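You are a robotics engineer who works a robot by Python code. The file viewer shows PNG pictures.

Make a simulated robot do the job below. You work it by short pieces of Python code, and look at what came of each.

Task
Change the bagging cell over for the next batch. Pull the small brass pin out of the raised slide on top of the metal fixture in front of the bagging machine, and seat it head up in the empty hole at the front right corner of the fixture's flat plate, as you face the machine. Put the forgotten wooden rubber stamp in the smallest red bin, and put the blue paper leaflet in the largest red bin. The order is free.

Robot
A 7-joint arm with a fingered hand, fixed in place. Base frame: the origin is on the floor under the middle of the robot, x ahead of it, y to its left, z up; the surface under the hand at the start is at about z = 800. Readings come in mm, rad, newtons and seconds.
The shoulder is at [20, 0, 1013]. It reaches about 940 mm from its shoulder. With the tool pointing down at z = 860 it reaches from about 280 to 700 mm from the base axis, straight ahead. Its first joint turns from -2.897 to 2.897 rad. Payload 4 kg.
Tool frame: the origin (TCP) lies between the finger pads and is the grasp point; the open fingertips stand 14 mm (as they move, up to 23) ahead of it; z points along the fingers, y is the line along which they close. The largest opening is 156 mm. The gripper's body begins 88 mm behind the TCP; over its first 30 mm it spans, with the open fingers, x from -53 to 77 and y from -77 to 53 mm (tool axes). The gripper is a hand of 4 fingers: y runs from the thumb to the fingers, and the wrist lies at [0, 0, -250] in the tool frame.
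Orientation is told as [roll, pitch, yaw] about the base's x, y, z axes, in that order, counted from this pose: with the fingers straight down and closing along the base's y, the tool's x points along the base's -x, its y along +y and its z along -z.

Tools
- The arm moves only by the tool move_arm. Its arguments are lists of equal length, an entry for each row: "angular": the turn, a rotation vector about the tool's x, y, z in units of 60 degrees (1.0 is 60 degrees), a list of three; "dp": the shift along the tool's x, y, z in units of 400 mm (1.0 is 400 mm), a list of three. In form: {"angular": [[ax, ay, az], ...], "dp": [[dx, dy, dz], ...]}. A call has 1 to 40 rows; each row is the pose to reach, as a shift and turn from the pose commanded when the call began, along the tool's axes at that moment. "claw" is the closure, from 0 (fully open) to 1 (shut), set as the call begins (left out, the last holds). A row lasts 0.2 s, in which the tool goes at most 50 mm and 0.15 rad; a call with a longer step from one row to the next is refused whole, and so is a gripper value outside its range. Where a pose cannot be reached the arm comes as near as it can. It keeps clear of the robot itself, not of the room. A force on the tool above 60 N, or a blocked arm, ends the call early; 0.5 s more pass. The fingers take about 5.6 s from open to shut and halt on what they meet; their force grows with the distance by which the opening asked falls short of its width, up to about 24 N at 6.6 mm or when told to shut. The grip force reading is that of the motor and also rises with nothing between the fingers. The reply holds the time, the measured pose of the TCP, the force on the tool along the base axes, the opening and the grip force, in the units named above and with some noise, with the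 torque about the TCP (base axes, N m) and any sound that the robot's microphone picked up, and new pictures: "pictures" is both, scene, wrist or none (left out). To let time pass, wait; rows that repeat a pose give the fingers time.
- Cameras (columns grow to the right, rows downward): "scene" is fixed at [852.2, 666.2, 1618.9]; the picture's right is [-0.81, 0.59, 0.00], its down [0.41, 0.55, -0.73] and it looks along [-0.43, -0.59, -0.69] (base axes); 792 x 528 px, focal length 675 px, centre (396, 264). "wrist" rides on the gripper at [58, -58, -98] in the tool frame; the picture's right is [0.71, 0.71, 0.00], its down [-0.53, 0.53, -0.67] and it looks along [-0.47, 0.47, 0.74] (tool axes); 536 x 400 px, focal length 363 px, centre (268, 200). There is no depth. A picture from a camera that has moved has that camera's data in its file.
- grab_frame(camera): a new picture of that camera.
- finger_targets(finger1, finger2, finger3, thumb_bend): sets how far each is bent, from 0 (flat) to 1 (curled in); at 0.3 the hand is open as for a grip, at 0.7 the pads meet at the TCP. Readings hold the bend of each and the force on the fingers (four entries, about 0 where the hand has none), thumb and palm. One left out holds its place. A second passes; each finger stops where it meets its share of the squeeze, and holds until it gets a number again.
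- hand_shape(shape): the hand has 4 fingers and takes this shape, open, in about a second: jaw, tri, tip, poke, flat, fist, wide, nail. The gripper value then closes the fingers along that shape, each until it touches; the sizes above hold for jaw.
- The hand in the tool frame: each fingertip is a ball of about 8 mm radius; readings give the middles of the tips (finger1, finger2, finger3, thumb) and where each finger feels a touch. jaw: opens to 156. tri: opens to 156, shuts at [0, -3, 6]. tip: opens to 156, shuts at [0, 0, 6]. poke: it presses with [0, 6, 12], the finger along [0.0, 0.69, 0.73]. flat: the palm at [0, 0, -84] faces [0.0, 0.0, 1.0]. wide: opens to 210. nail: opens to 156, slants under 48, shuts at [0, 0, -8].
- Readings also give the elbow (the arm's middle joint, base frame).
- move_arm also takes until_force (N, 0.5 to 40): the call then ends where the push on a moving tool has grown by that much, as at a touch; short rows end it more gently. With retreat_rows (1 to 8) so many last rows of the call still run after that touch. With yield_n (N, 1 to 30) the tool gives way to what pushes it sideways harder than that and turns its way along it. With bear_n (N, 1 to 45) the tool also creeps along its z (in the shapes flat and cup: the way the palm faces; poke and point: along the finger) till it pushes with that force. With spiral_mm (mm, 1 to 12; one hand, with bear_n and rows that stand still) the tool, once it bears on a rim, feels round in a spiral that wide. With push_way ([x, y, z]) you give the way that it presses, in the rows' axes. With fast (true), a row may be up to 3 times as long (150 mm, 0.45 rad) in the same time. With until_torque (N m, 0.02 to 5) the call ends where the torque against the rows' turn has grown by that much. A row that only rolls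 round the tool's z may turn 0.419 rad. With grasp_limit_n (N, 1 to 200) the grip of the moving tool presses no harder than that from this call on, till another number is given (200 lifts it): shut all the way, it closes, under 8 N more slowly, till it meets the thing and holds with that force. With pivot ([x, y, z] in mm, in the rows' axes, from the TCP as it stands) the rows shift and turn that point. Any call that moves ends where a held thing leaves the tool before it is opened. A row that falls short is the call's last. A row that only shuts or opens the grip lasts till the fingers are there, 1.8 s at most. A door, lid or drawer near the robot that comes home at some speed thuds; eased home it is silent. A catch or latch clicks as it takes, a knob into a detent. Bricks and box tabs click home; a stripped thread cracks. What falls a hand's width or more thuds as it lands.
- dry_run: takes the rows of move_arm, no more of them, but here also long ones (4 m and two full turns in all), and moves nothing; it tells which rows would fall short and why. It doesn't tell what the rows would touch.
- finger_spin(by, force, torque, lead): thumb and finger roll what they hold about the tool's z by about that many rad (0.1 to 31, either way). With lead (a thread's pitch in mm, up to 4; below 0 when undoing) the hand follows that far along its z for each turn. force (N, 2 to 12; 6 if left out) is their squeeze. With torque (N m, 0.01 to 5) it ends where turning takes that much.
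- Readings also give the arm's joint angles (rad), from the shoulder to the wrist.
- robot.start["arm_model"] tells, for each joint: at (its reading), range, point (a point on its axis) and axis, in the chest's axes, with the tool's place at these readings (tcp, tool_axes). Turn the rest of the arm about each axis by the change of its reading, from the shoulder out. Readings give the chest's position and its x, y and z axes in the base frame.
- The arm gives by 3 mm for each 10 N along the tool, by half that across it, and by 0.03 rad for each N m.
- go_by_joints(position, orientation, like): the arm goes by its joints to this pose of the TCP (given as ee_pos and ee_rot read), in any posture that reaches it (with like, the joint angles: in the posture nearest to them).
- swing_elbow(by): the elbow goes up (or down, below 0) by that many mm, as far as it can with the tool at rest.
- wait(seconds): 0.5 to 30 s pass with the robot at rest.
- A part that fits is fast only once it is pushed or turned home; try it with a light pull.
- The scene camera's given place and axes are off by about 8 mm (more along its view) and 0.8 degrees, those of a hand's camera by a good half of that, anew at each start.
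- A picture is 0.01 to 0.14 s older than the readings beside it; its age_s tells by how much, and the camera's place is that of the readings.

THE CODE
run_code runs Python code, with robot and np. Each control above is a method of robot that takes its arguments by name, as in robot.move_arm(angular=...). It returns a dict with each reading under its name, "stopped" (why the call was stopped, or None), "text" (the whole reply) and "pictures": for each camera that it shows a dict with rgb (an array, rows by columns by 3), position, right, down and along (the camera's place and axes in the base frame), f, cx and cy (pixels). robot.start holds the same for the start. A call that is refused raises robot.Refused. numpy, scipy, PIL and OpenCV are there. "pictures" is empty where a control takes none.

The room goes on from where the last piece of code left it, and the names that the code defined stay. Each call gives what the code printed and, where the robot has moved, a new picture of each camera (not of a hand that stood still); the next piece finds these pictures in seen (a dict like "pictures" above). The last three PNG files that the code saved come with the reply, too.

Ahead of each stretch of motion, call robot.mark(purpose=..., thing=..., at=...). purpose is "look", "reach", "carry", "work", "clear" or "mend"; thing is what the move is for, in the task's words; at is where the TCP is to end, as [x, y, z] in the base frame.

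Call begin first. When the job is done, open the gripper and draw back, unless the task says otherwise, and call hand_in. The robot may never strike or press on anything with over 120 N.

Request:
begin()

```text
The code runs in /workdir/runs/start0.
t: 0.0
ee_pos: [421.0, 129.1, 1156.4]
ee_rot: [0.001, -0.001, -0.002]
wrist_force: [-0.6, 0.4, 0.5]
moment: [0.02, 0.01, 0.0]
grip_width: 156.1
gripper_force: 0.0
shape: jaw
bend: [0.3, 0.3, 0.3, 0.3]
finger forces: [0.0, 0.1, 0.0, 0.0, 0.0, 0.0]
fingertips: [[85.8, 0.1, 5.8], [-0.2, 86.3, 6.5], [-85.5, 0.2, 5.8], [-0.6, -85.9, 5.8]]
joint angles: [-2.283, -0.468, -1.492, 1.396, 2.665, -1.761, 2.276]
elbow: [141.3, -85.1, 1306.8]
chest position: [0.6, 1.0, 1012.8]
chest axes: [[1.0, -0.0002, 0.0], [0.0002, 1.0, 0.0], [0.0, 0.0, 1.0]]
at 0 s; pictures: scene, wrist
```

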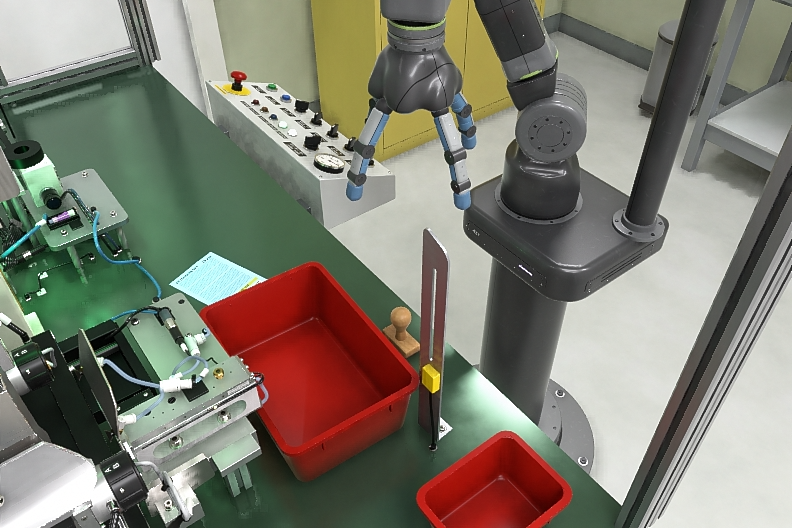

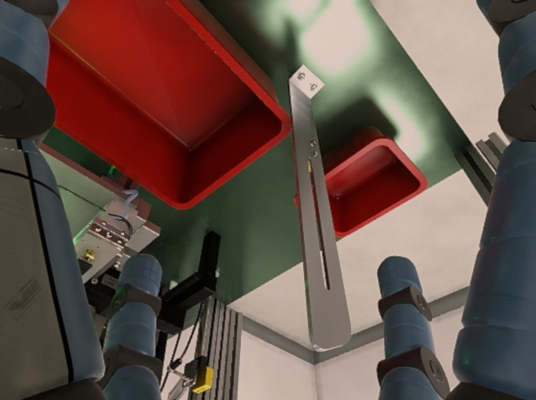

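```python
from PIL import Image
import cv2
S=robot.start
print(S.keys())
for k,v in S['pictures'].items():
    print(k,{a:b for a,b in v.items() if a!='rgb'})
print(S['arm_model'])
def crop(p,box,scale,name):
    im=Image.fromarray(p['rgb']).crop(box)
    im=im.resize((int(im.width*scale),int(im.height*scale)),Image.BICUBIC); im.save(name)
sc=S['pictures']['scene']; wr=S['pictures']['wrist']
crop(sc,(80,270,300,490),5,'a.png')
crop(sc,(150,220,480,480),3,'b.png')
crop(wr,(40,140,240,340),5,'c.png')
```

```text
dict_keys(['stopped', 'text', 't', 'ee_pos', 'ee_rot', 'wrist_force', 'moment', 'grip_width', 'gripper_force', 'shape', 'bend', 'finger forces', 'fingertips', 'joint angles', 'elbow', 'chest position', 'chest axes', 'pictures', 'arm_model'])
scene {'position': array([ 852.2,  666.2, 1618.9]), 'right': array([-0.806 ,  0.5919,  0.    ]), 'down': array([ 0.4062,  0.5532, -0.7273]), 'along': array([-0.4305, -0.5862, -0.6863]), 'f': 675.0, 'cx': 396.0, 'cy': 264.0, 'age_s': 0.115}
wrist {'position': array([ 363.4,   71.4, 1255.2]), 'right': array([-7.059e-01,  7.083e-01, -6.000e-04]), 'down': array([0.5255, 0.5244, 0.6699]), 'along': array([ 0.4748,  0.4726, -0.7424]), 'f': 363.1, 'cx': 268.0, 'cy': 200.0, 'age_s': 0.103}
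{'at': [-2.28324, -0.46775, -1.49156, 1.39644, 2.66564, -1.76069, 2.27539], 'range': [[-2.86234, 2.86234], [-1.46608, 2.05949], [-2.56563, 2.56563], [0.03491, 2.56563], [-2.86234, 2.86234], [-2.00713, 0.95993], [-3.00197, 3.00197]], 'point': [[20.0, 0.0, -164.7], [20.0, 0.0, 0.0], [48.8, -33.3, 87.2], [142.4, -84.8, 292.0], [235.9, -27.9, 346.7], [421.4, 129.5, 393.7], [421.4, 129.6, 323.7]], 'axis': [[0.0, 0.0, -1.0], [-0.7567, -0.6537, 0.0], [0.2948, -0.3412, 0.8926], [-0.6416, 0.6215, 0.4495], [0.7485, 0.6353, 0.1899], [0.647, -0.7625, 0.0003], [0.0012, 0.0006, -1.0]], 'slides': [False, False, False, False, False, False, False], 'tcp': [421.6, 129.7, 143.4], 'tool_axes': [[-1.0, 0.0009, -0.0012], [0.0009, 1.0, 0.0006], [0.0012, 0.0006, -1.0]]}
at 0 s; pictures: a.png, b.png, c.png
```

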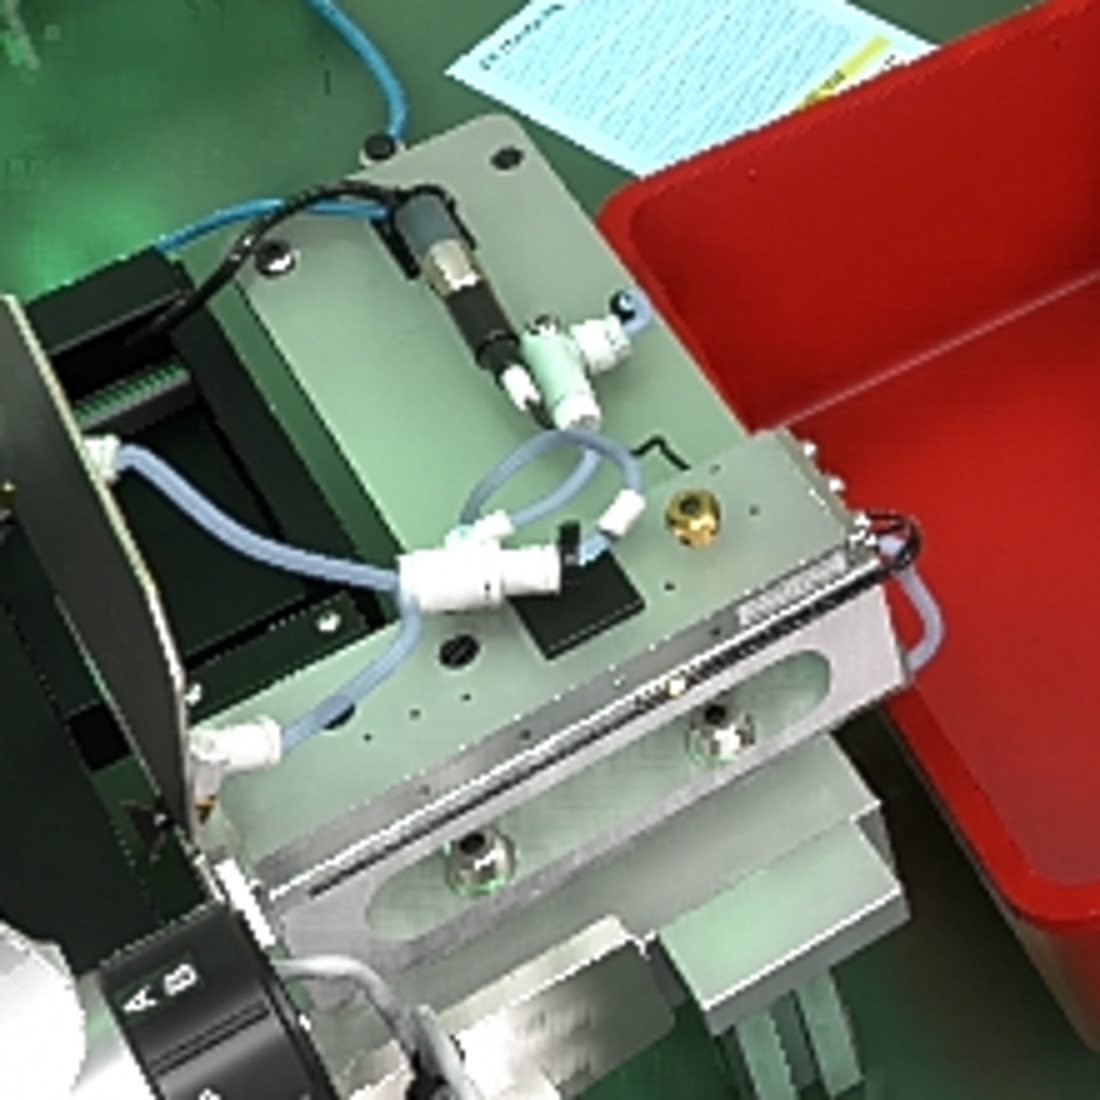

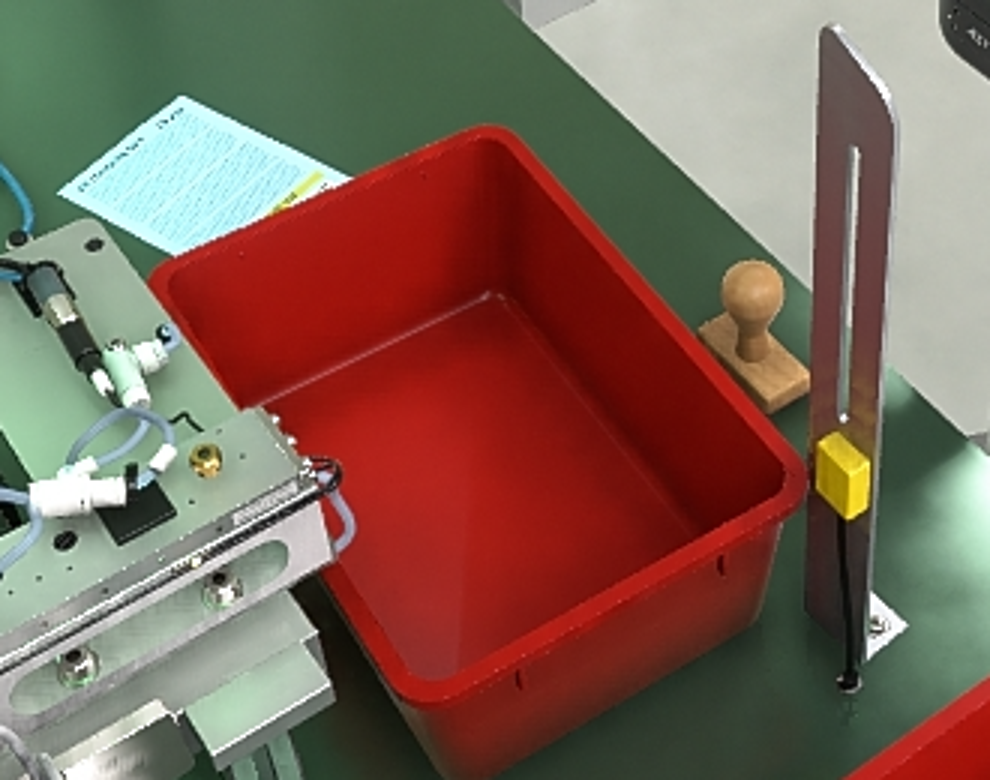

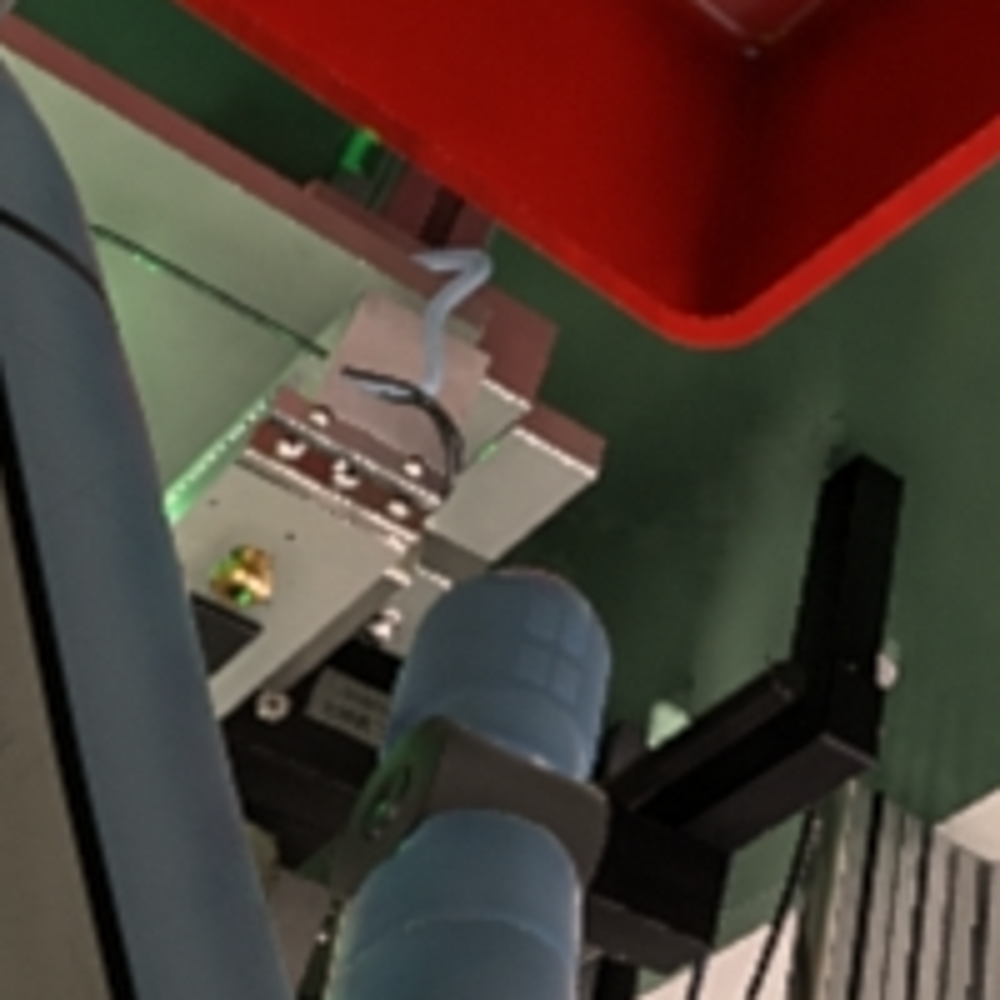

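```python
from scipy.spatial.transform import Rotation as Rot
np.set_printoptions(precision=3,suppress=True,linewidth=150)
def ray(p,u,v):
    d=np.array(p['along'])+np.array(p['right'])*(u-p['cx'])/p['f']+np.array(p['down'])*(v-p['cy'])/p['f']
    return np.array(p['position'],float),d/np.linalg.norm(d)
def onz(p,u,v,z):
    o,d=ray(p,u,v); return o+d*(z-o[2])/d[2]
def proj(p,X):
    d=np.array(X,float)-p['position']; z=d@p['along']
    return np.array([p['cx']+p['f']*(d@p['right'])/z,p['cy']+p['f']*(d@p['down'])/z])
def tri(*obs):
    A=np.zeros((3,3));b=np.zeros(3);R=[]
    for p,u,v in obs:
        o,d=ray(p,u,v);M=np.eye(3)-np.outer(d,d);A+=M;b+=M@o;R.append((M,o))
    X=np.linalg.solve(A,b)
    return X,[round(float(np.linalg.norm(M@(X-o))),1) for M,o in R]
print('pin',tri((sc,218.6,373),(wr,88.6,255.6)))
print('bin corner near post',tri((sc,418,381),(wr,290,128)))
print('bin corner far left',tri((sc,291,454),(wr,182,209)))
print('post top',tri((sc,427,228),(wr,316,350)))
print('post foot',tri((sc,452,428),(wr,325,85)))
print('small bin corner',tri((sc,572,494),(wr,427,184)),tri((sc,572,494),(wr,385,139)))
for n,(u,v) in dict(l1=(169.5,284),l2=(211,252),l3=(267,279),l4=(208,304),st1=(383,330),st2=(406,357),st3=(420,349),edge1=(152,66),edge2=(620,510)).items(): print(n,onz(sc,u,v,800))
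for z in (900,920,940,960): print(z,onz(sc,181.4,301.6,z),onz(sc,313,262,z),onz(sc,200,311,z))
Image.fromarray(sc['rgb']).resize((1584,1056),Image.BICUBIC).save('a.png')
Image.fromarray(wr['rgb']).resize((1340,1000),Image.BICUBIC).save('b.png')
```

```text
pin (array([733.457, 155.738, 992.134]), [1.5, 1.5])
bin corner near post (array([502.715, 243.185, 887.24 ]), [1.9, 1.9])
bin corner far left (array([696.029, 234.449, 885.1  ]), [1.6, 1.6])
post top (array([ 497.663,  243.24 , 1152.059]), [2.3, 2.3])
post foot (array([463.341, 276.959, 781.748]), [2.5, 2.5])
small bin corner (array([438.732, 466.925, 852.167]), [1.2, 1.2]) (array([429.739, 433.161, 782.197]), [29.9, 29.9])
l1 [ 680.973 -222.778  800.   ]
l2 [ 588.523 -255.935  800.   ]
l3 [ 540.433 -134.704  800.   ]
l4 [ 647.932 -140.208  800.   ]
st1 [446.477  78.57  800.   ]
st2 [449.807 144.344 800.   ]
st3 [422.681 144.583 800.   ]
edge1 [  404.972 -1000.196   800.   ]
edge2 [378.834 504.233 800.   ]
900 [702.226 -69.269 900.   ] [502.709 -27.981 900.   ] [688.139 -35.735 900.   ]
920 [706.398 -48.808 920.   ] [512.432  -8.669 920.   ] [692.704 -16.207 920.   ]
940 [710.571 -28.347 940.   ] [522.154  10.644 940.   ] [697.268   3.321 940.   ]
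960 [714.743  -7.886 960.   ] [531.877  29.956 960.   ] [701.832  22.849 960.   ]
at 0 s; pictures: a.png, b.png
```

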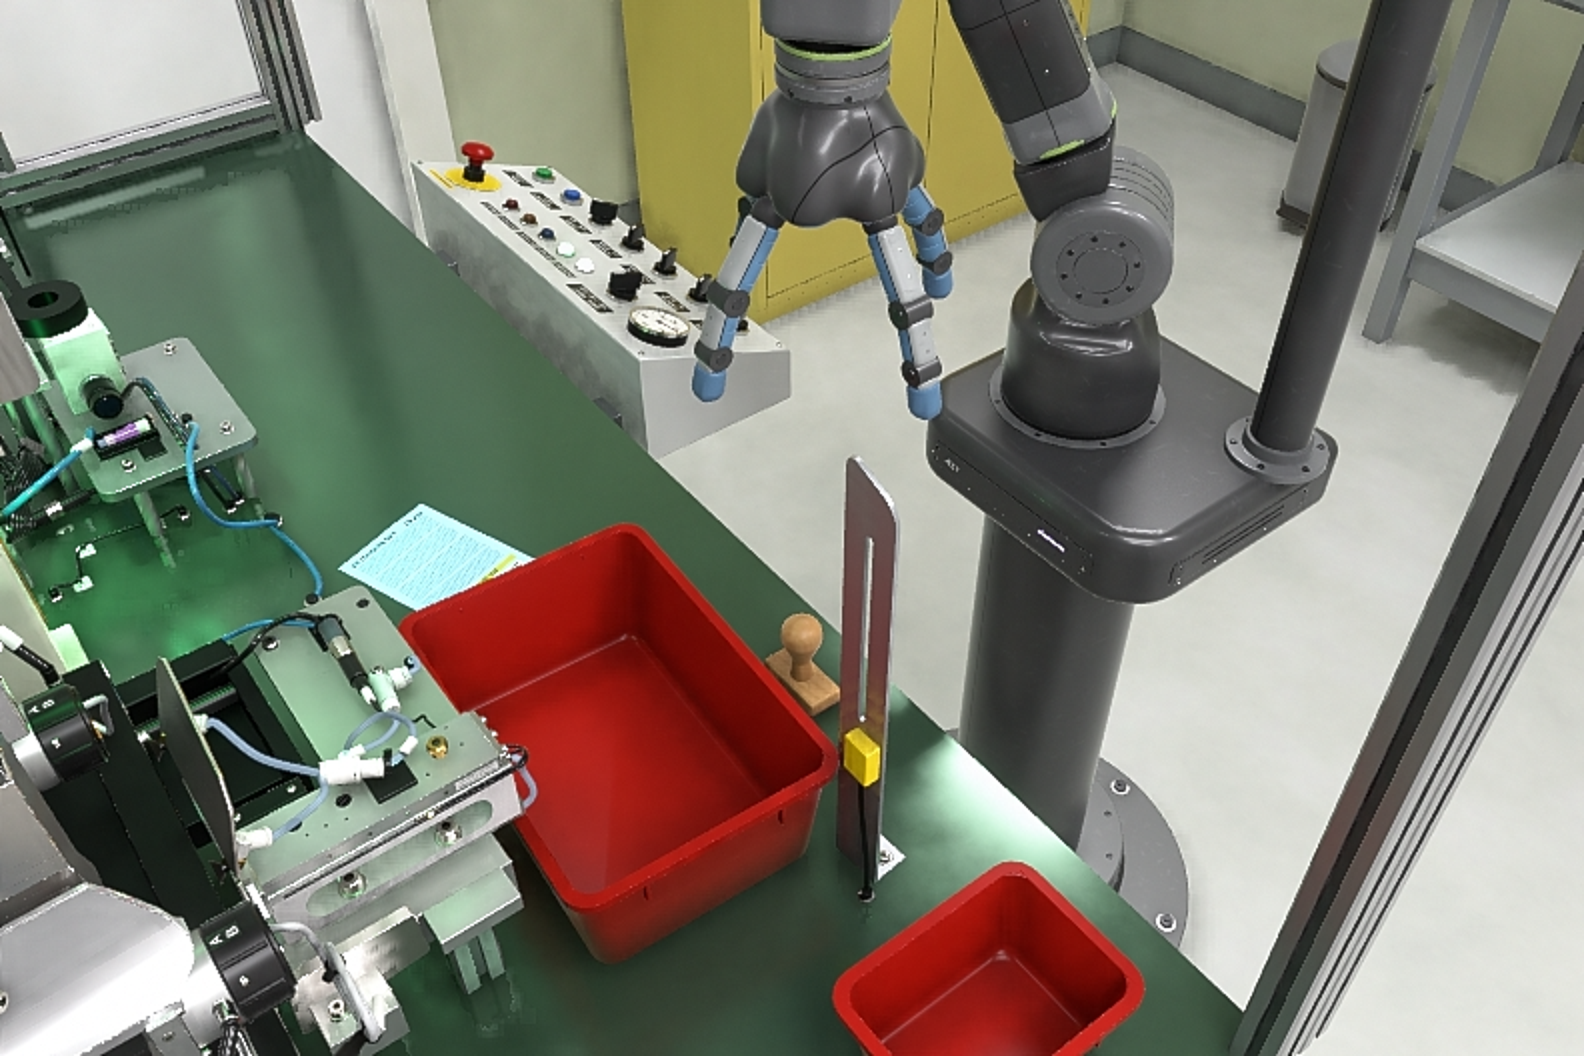

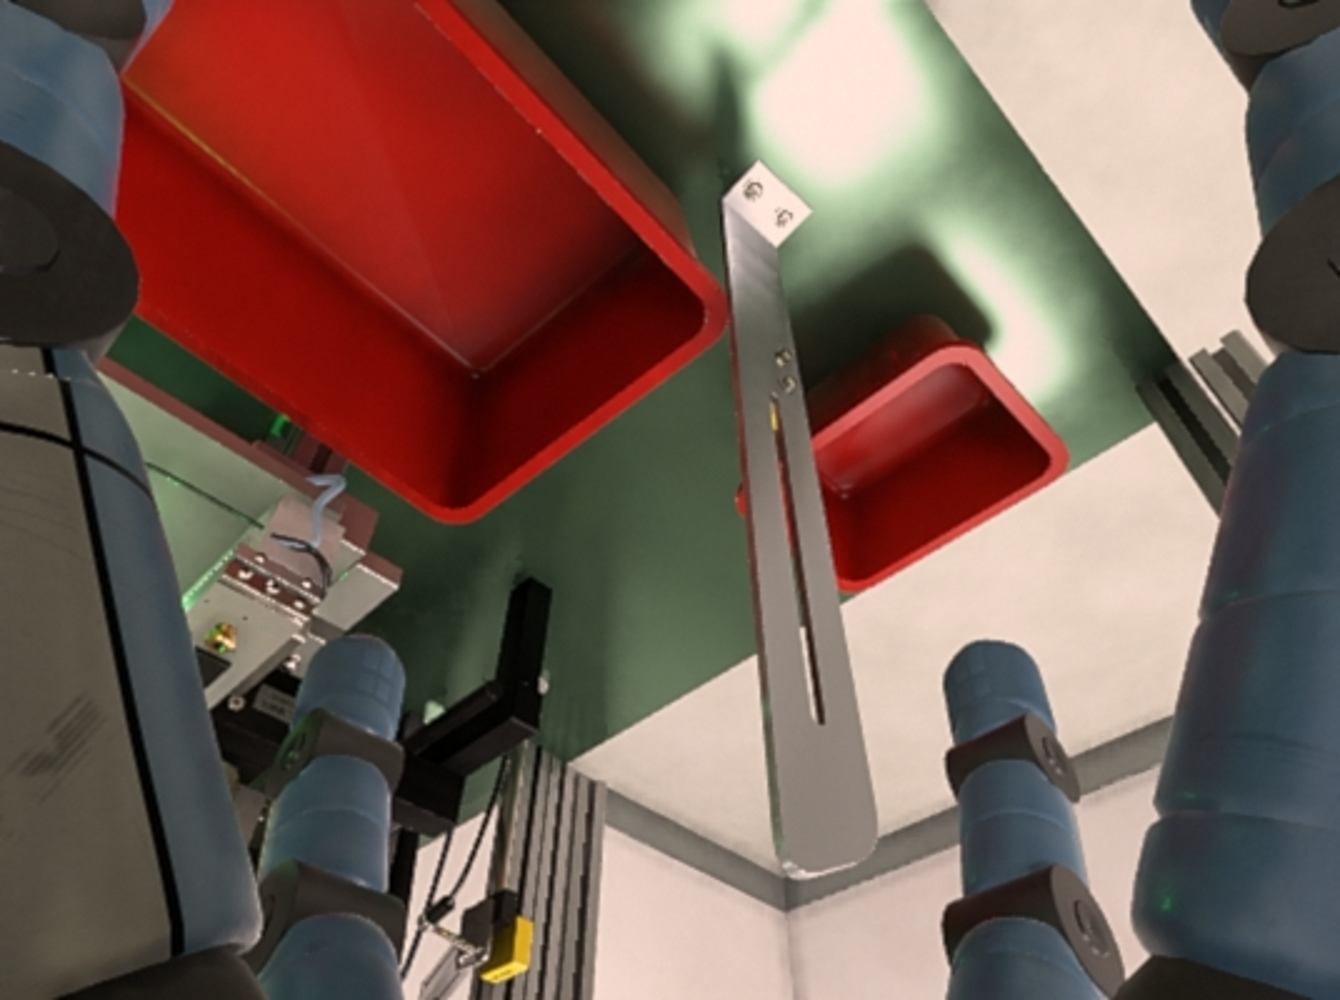

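```python
def avg(cam,n=6):
    fr=[robot.grab_frame(camera=cam) for _ in range(n)]
    ps=[f['pictures'][cam] for f in fr]
    p=dict(ps[0]); p['rgb']=np.clip(np.mean([q['rgb'].astype(float) for q in ps],0)+.5,0,255).astype(np.uint8)
    for k in ('position','right','down','along'): p[k]=np.mean([q[k] for q in ps],0)
    p['fr']=[{k:v for k,v in f.items() if k!='pictures'} for f in fr]
    return p
sc0=avg('scene',8); wr0=avg('wrist',8)
print(wr0['fr'][-1])
from PIL import ImageDraw
def crop(p,box,scale,name,pts=(),gamma=1.0,step=10):
    a=p['rgb'] if gamma==1 else (255*(p['rgb']/255.)**gamma).astype(np.uint8)
    im=Image.fromarray(a).crop(box)
    im=im.resize((int(im.width*scale),int(im.height*scale)),Image.BICUBIC)
    d=ImageDraw.Draw(im)
    for u in range((box[0]//step+1)*step,box[2],step):
        x=(u-box[0])*scale; d.line([x,0,x,8],fill='yellow'); d.text((x+2,8),str(u),fill='yellow')
    for v in range((box[1]//step+1)*step,box[3],step):
        y=(v-box[1])*scale; d.line([0,y,8,y],fill='yellow'); d.text((10,y-5),str(v),fill='yellow')
    for q in pts:
        x=(q[0]-box[0])*scale;y=(q[1]-box[1])*scale
        d.line([x-6,y,x+6,y],fill='magenta');d.line([x,y-6,x,y+6],fill='magenta')
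        if len(q)>2: r=q[2]*scale; d.ellipse([x-r,y-r,x+r,y+r],outline='magenta')
    im.save(name)
R0=np.diag([-1.,1,-1])
def Rof(rpy): return Rot.from_euler('xyz',rpy).as_matrix()@R0
def tipsW(r): return np.array(r['ee_pos'])+np.array(r['fingertips'])@Rof(r['ee_rot']).T
def pr(p,X,rad): return list(proj(p,X))+[rad*p['f']/((np.array(X)-p['position'])@p['along'])]
T=tipsW(S)
crop(sc0,(330,110,500,230),7,'a.png',[pr(sc0,t,8) for t in T])
crop(sc0,(370,295,440,365),14,'b.png')
crop(wr0,(80,220,460,340),3.5,'c.png',[pr(wr0,t,8) for t in T])
```

```text
{'stopped': None, 'text': 'taken', 'taken': ''}
at 0 s; pictures: a.png, b.png, c.png
```

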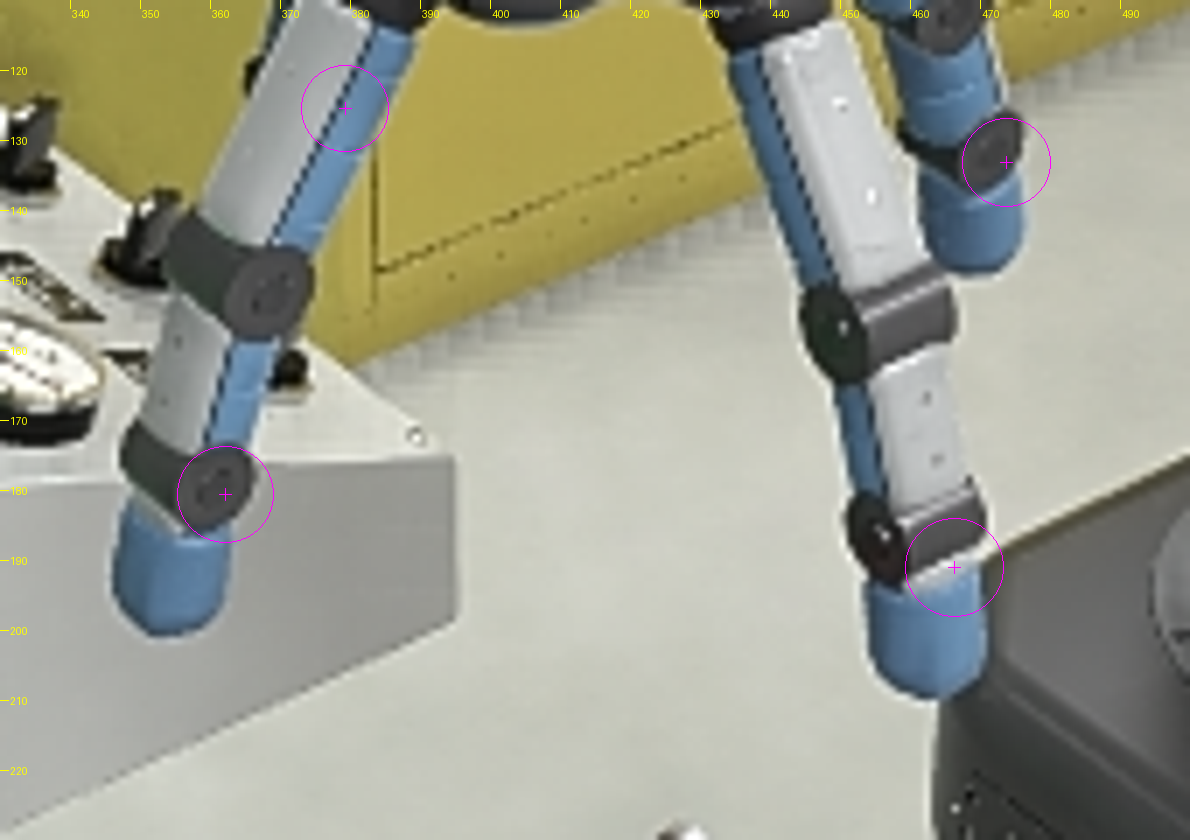

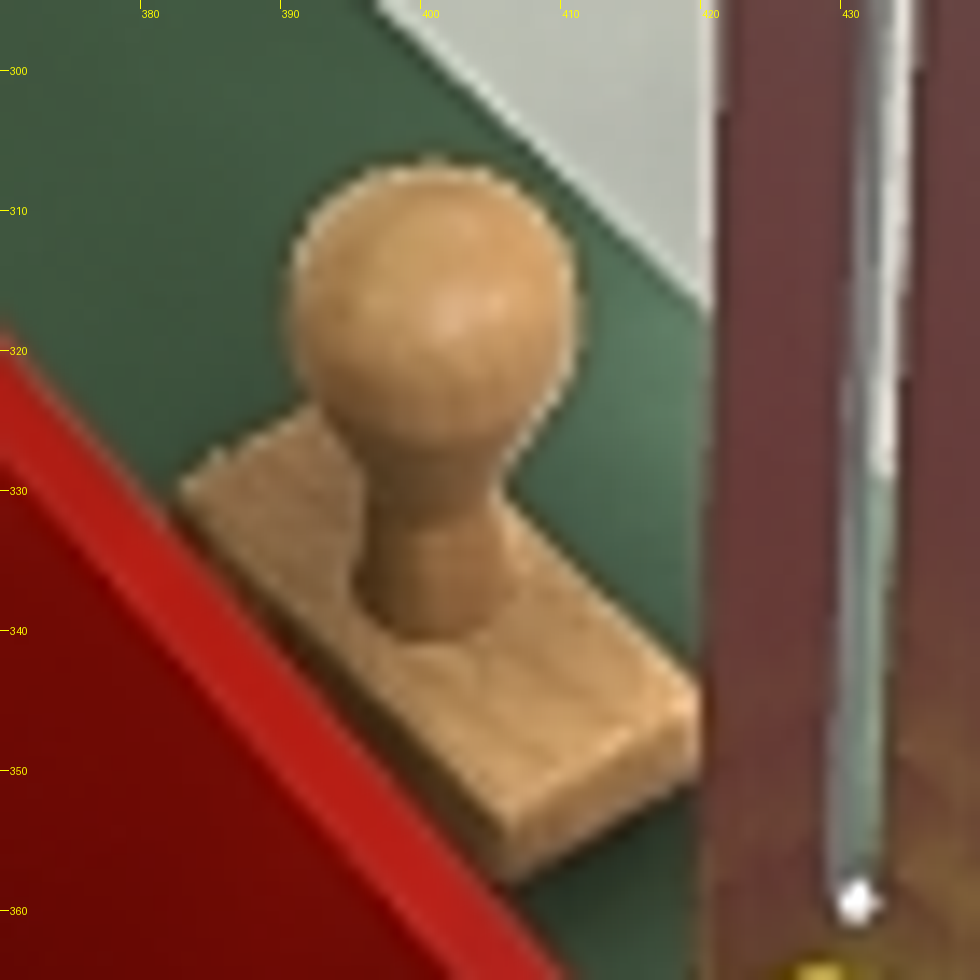

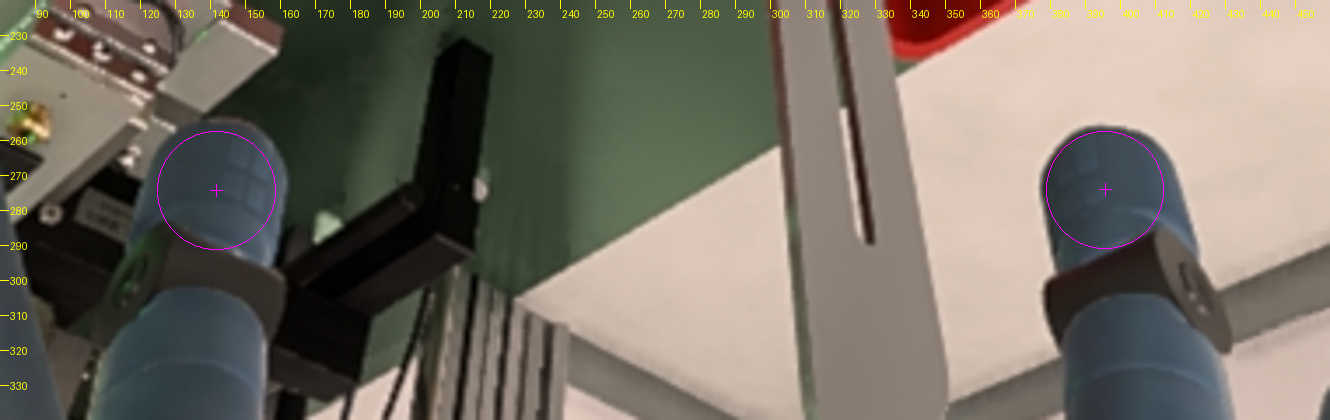

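```python
def multi(lst,name):
    ims=[]
    for i,a in enumerate(lst):
        crop(a[0],a[1],a[2],'/tmp/_t.png',*(a[3:])); ims.append(Image.open('/tmp/_t.png').copy())
    W=sum(i.width for i in ims);H=max(i.height for i in ims)
    o=Image.new('RGB',(W,H));x=0
    for i in ims:o.paste(i,(x,0));x+=i.width
    o.save(name)
multi([(sc0,(410,400,470,460),12),(wr0,(275,52,335,112),12)],'a.png')
multi([(sc0,(200,345,290,475),8),(wr0,(70,175,170,290),8)],'b.png')
multi([(sc0,(410,220,470,400),6),(wr0,(285,130,365,360),5)],'c.png')
```

```text
at 0 s; pictures: b.png, _t.png, c.png
```

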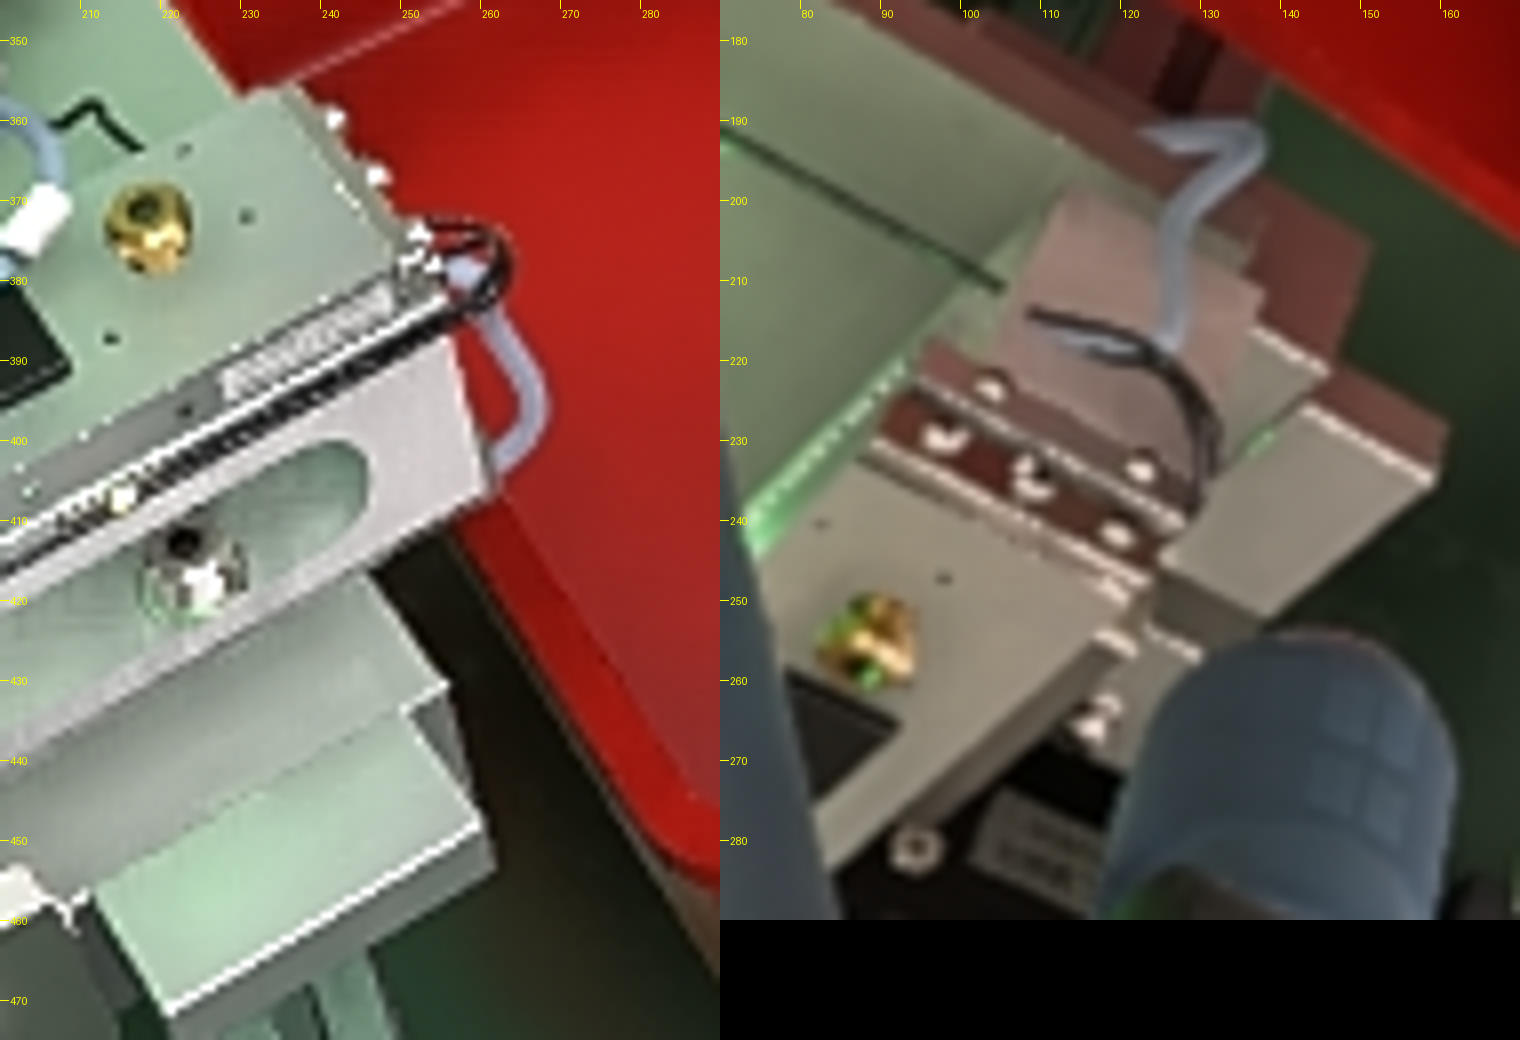

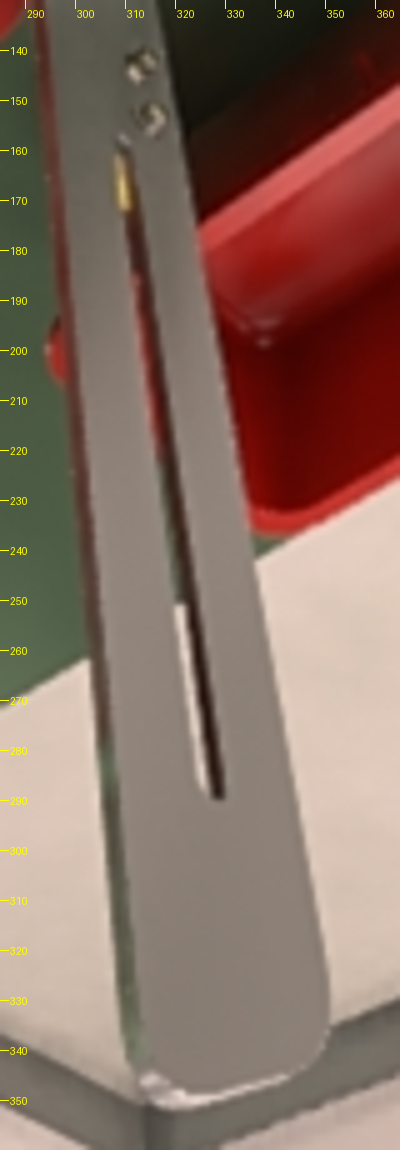

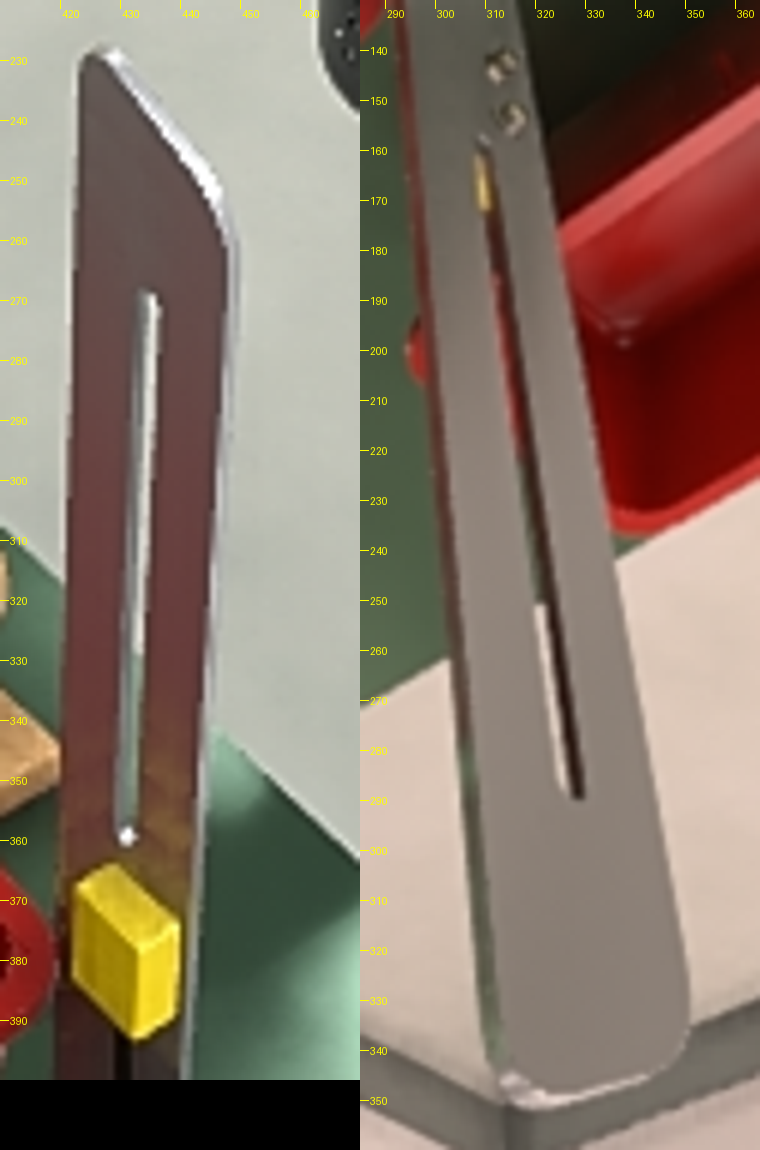

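```python
def cropim(p,box,scale,pts=(),gamma=1.0,step=10):
    box=[int(round(b)) for b in box]
    a=p['rgb'] if gamma==1 else (255*(p['rgb']/255.)**gamma).astype(np.uint8)
    im=Image.fromarray(a).crop(box)
    im=im.resize((int(im.width*scale),int(im.height*scale)),Image.BICUBIC)
    d=ImageDraw.Draw(im)
    if scale<3.2: step=max(step,20)
    for u in range((box[0]//step+1)*step,box[2],step):
        x=(u-box[0])*scale; d.line([x,0,x,8],fill='yellow'); d.text((x+2,8),str(u),fill='yellow')
    for v in range((box[1]//step+1)*step,box[3],step):
        y=(v-box[1])*scale; d.line([0,y,8,y],fill='yellow'); d.text((10,y-5),str(v),fill='yellow')
    for q in pts:
        x=(q[0]-box[0])*scale;y=(q[1]-box[1])*scale
        d.line([x-5,y,x+5,y],fill='magenta');d.line([x,y-5,x,y+5],fill='magenta')
        if len(q)>2: r=abs(q[2])*scale; d.ellipse([x-r,y-r,x+r,y+r],outline='magenta')
    return im
def crop(p,box,scale,name,**k): cropim(p,box,scale,**k).save(name)
def side(ims,name):
    W=sum(i.width for i in ims);H=max(i.height for i in ims)
    o=Image.new('RGB',(W,H));x=0
    for i in ims:o.paste(i,(x,0));x+=i.width
    o.save(name)
from scipy.optimize import least_squares
def corr(p,c):
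    # c: 3 rot (camera axes), 3 shift (camera axes)
    B=np.array([p['right'],p['down'],p['along']]).T
    U,_,Vt=np.linalg.svd(B);B=U@Vt
    B2=B@Rot.from_rotvec(c[:3]).as_matrix()
    q=dict(p);q['position']=p['position']+B@c[3:6];q['right'],q['down'],q['along']=B2.T
    return q
V={'s':sc0,'w0':wr0}
F={
'h1':{'s':(230.9,372.0),'w0':(98.0,247.3)},
'h2':{'s':(223.0,363.7),'w0':(82.7,240.5)},
'blk':{'s':(260.3,447.8),'w0':(159.6,234.7)},
'blk2':{'s':(220.8,471.8),'w0':(138.2,252.2)},
'pad':{'s':(209,391),'w0':(92.5,265.7)},
'slot_top':{'s':(435,268.7),'w0':(326.8,290)},
'slot_bot':{'s':(431,359.3),'w0':(309.6,158)},
'foot':{'s':(452.7,428.3),'w0':(325,84.5)},
}
K=[('s',T[2],(354.3,192.8)),('s',T[1],(462.3,201.8)),('s',T[0],(468.6,141.8)),('w0',T[2],(142.0,272.5)),('w0',T[1],(396.8,274.5))]
def bundle(verbose=True):
    global CS,CW,P
    names=[n for n in F if len(F[n])>1]
    wv=[k for k in V if k[0]=='w']
    X0=[tri(*[(V[k],*uv) for k,uv in F[n].items()])[0] for n in names]
    nv=len(wv)
    def cams(x):
        C={k:corr(V[k],x[:6]) for k in V if k[0]=='s'}
        for i,k in enumerate(wv): C[k]=corr(corr(V[k],x[6:12]),x[12+6*i:18+6*i])
        return C
    def res(x):
        C=cams(x);X=x[12+6*nv:].reshape(-1,3);r=[]
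        for n,Xi in zip(names,X):
            for k,uv in F[n].items(): r+=list((proj(C[k],Xi)-uv)/0.5)
        for k,Xk,uv in K: r+=list((proj(C[k],Xk)-uv)/(1.0 if k[0]=='s' else 2.0))
        r+=list(x[:3]/0.012)+list(x[3:6]/[6,6,10])+list(x[6:9]/0.006)+list(x[9:12]/3.5)
        for i in range(nv): r+=list(x[12+6*i:15+6*i]/0.001)+list(x[15+6*i:18+6*i]/0.4)
        return np.array(r)
    s=least_squares(res,np.r_[np.zeros(12+6*nv),np.ravel(X0)],loss='soft_l1',f_scale=2,x_scale='jac')
    CS,CW=s.x[:6],s.x[6:12];C=cams(s.x)
    P=dict(zip(names,s.x[12+6*nv:].reshape(-1,3)))
    if verbose:
        print('CS',CS[:3]*1000,CS[3:],'CW',CW[:3]*1000,CW[3:])
        for n in names: print(n,P[n].round(1),{k:tuple((proj(C[k],P[n])-uv).round(1).tolist()) for k,uv in F[n].items()})
        print([(k,(proj(C[k],Xk)-uv).round(1).tolist()) for k,Xk,uv in K])
    return C
C=bundle()
s=C['s'];w=C['w0']
print('pin',tri((s,218.6,373),(w,88.6,255.6)))
print('bin corner near post',tri((s,418,381),(w,290,128)))
print('bin corner far left',tri((s,291,454),(w,182,209)))
print('post top',tri((s,427,228),(w,316,350)),tri((s,447,254),(w,348,341)))
print('small bin corner',tri((s,572,494),(w,427,184)))
for z in (790,800,810,820): print(z,[onz(s,*uv,z).round(0) for uv in [(382.7,329.7),(406.3,354),(420.5,345),(400.8,337)]])
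```

```text
CS [ 8.579  4.313 13.411] [ 2.944 -7.929 14.589] CW [ 0.982  1.183 -2.457] [-0.87   0.767  1.047]
h1 [ 704.4  153.7 1000.1] {'s': (-0.0, -0.0), 'w0': (0.0, -0.0)}
h2 [706.1 137.1 999.9] {'s': (0.0, 0.0), 'w0': (-0.0, 0.0)}
blk [712.8 219.4 933.8] {'s': (0.1, 0.1), 'w0': (-0.2, 0.0)}
blk2 [762.9 219.1 933.7] {'s': (-0.3, -0.1), 'w0': (0.4, -0.1)}
pad [ 736.3  164.2 1001.5] {'s': (0.0, 0.0), 'w0': (-0.0, 0.0)}
slot_top [ 487.   250.9 1110.8] {'s': (0.0, -0.0), 'w0': (-0.0, 0.0)}
slot_bot [486.2 251.2 955.6] {'s': (0.6, -0.0), 'w0': (-0.4, 0.0)}
foot [457.7 269.7 800.4] {'s': (-0.2, 0.0), 'w0': (0.2, -0.0)}
[('s', [0.8, -0.5]), ('s', [-1.1, -0.1]), ('s', [-0.6, 0.6]), ('w0', [0.2, 0.9]), ('w0', [1.0, -0.8])]
pin (array([ 717.251,  151.257, 1005.584]), [0.2, 0.2])
bin corner near post (array([495.589, 236.65 , 903.988]), [0.3, 0.3])
bin corner far left (array([682.313, 227.343, 901.565]), [1.0, 1.0])
post top (array([ 487.876,  234.819, 1158.161]), [0.9, 0.9]) (array([ 485.676,  266.191, 1142.399]), [0.8, 0.8])
small bin corner (array([434.972, 455.494, 864.798]), [1.0, 1.0])
790 [array([422.,  54., 790.]), array([422., 117., 790.]), array([393., 117., 790.]), array([408.,  84., 790.])]
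800 [array([427.,  61., 800.]), array([427., 124., 800.]), array([398., 123., 800.]), array([413.,  91., 800.])]
810 [array([432.,  68., 810.]), array([432., 130., 810.]), array([404., 130., 810.]), array([418.,  98., 810.])]
820 [array([437.,  76., 820.]), array([437., 137., 820.]), array([409., 136., 820.]), array([423., 105., 820.])]
at 0 s; pictures: none, as the robot has not moved
```

```python
for z in (840,850,860,870): print('knob',onz(s,401,316.7,z).round(0))
def ortho(p,z,x0,x1,y0,y1,sc_=2,grid=50,gamma=1.0):
    # picture: up=+x, left=+y
    xs=np.arange(x1,x0,-1/sc_);ys=np.arange(y1,y0,-1/sc_)
    Y,X=np.meshgrid(ys,xs);D=np.stack([X,Y,np.full_like(X,z)],-1)-p['position']
    zz=D@p['along'];u=p['cx']+p['f']*(D@p['right'])/zz-.5;v=p['cy']+p['f']*(D@p['down'])/zz-.5
    u[zz<=0]=-10
    a=p['rgb'] if gamma==1 else (255*(p['rgb']/255.)**gamma).astype(np.uint8)
    im=Image.fromarray(cv2.remap(a,u.astype('f4'),v.astype('f4'),cv2.INTER_CUBIC));d=ImageDraw.Draw(im)
    for x in range(int(np.ceil(x0/grid))*grid,int(x1)+1,grid):
        d.text((2,(x1-x)*sc_-5),str(x),fill='yellow')
        for y in range(int(np.ceil(y0/grid))*grid,int(y1)+1,grid):
            a,b=(y1-y)*sc_,(x1-x)*sc_;d.line([a-3,b,a+3,b],fill='yellow');d.line([a,b-3,a,b+3],fill='yellow')
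    for y in range(int(np.ceil(y0/grid))*grid,int(y1)+1,grid): d.text(((y1-y)*sc_-8,8),str(y),fill='yellow')
    return im
ortho(s,798,300,950,-450,600,1.4).save('a.png')
side([ortho(s,865,380,680,280,560,2),ortho(w,865,380,680,280,560,2)],'b.png')
ortho(s,903,400,800,-120,320,2).save('c.png')
AM=S['arm_model'];CH=np.array([0,0,1013.])
def fk(q):
    pts=[np.array(a,float) for a in AM['point']];ax=[np.array(a,float)/np.linalg.norm(a) for a in AM['axis']]
    tcp=np.array(AM['tcp'],float);Rt=np.array(AM['tool_axes']).T
    for i in range(7):
        Rr=Rot.from_rotvec(ax[i]*(q[i]-AM['at'][i])).as_matrix()
        for j in range(i+1,7): pts[j]=pts[i]+Rr@(pts[j]-pts[i]);ax[j]=Rr@ax[j]
        tcp=pts[i]+Rr@(tcp-pts[i]);Rt=Rr@Rt
    return np.array(pts)+CH,tcp+CH,Rt,np.array(ax)
print(fk(S['joint angles'])[:2])
```

```text
knob [408.  86. 840.]
knob [414.  93. 850.]
knob [420. 101. 860.]
knob [425. 108. 870.]
(array([[  20.   ,    0.   ,  848.3  ],
       [  20.   ,    0.   , 1013.   ],
       [  48.806,  -33.323, 1100.189],
       [ 142.438,  -84.895, 1304.957],
       [ 235.987,  -28.091, 1359.672],
       [ 421.62 ,  129.139, 1406.719],
       [ 421.629,  129.215, 1336.719]]), array([ 421.852,  129.254, 1156.419]))
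at 0 s; pictures: a.png, b.png, c.png
```

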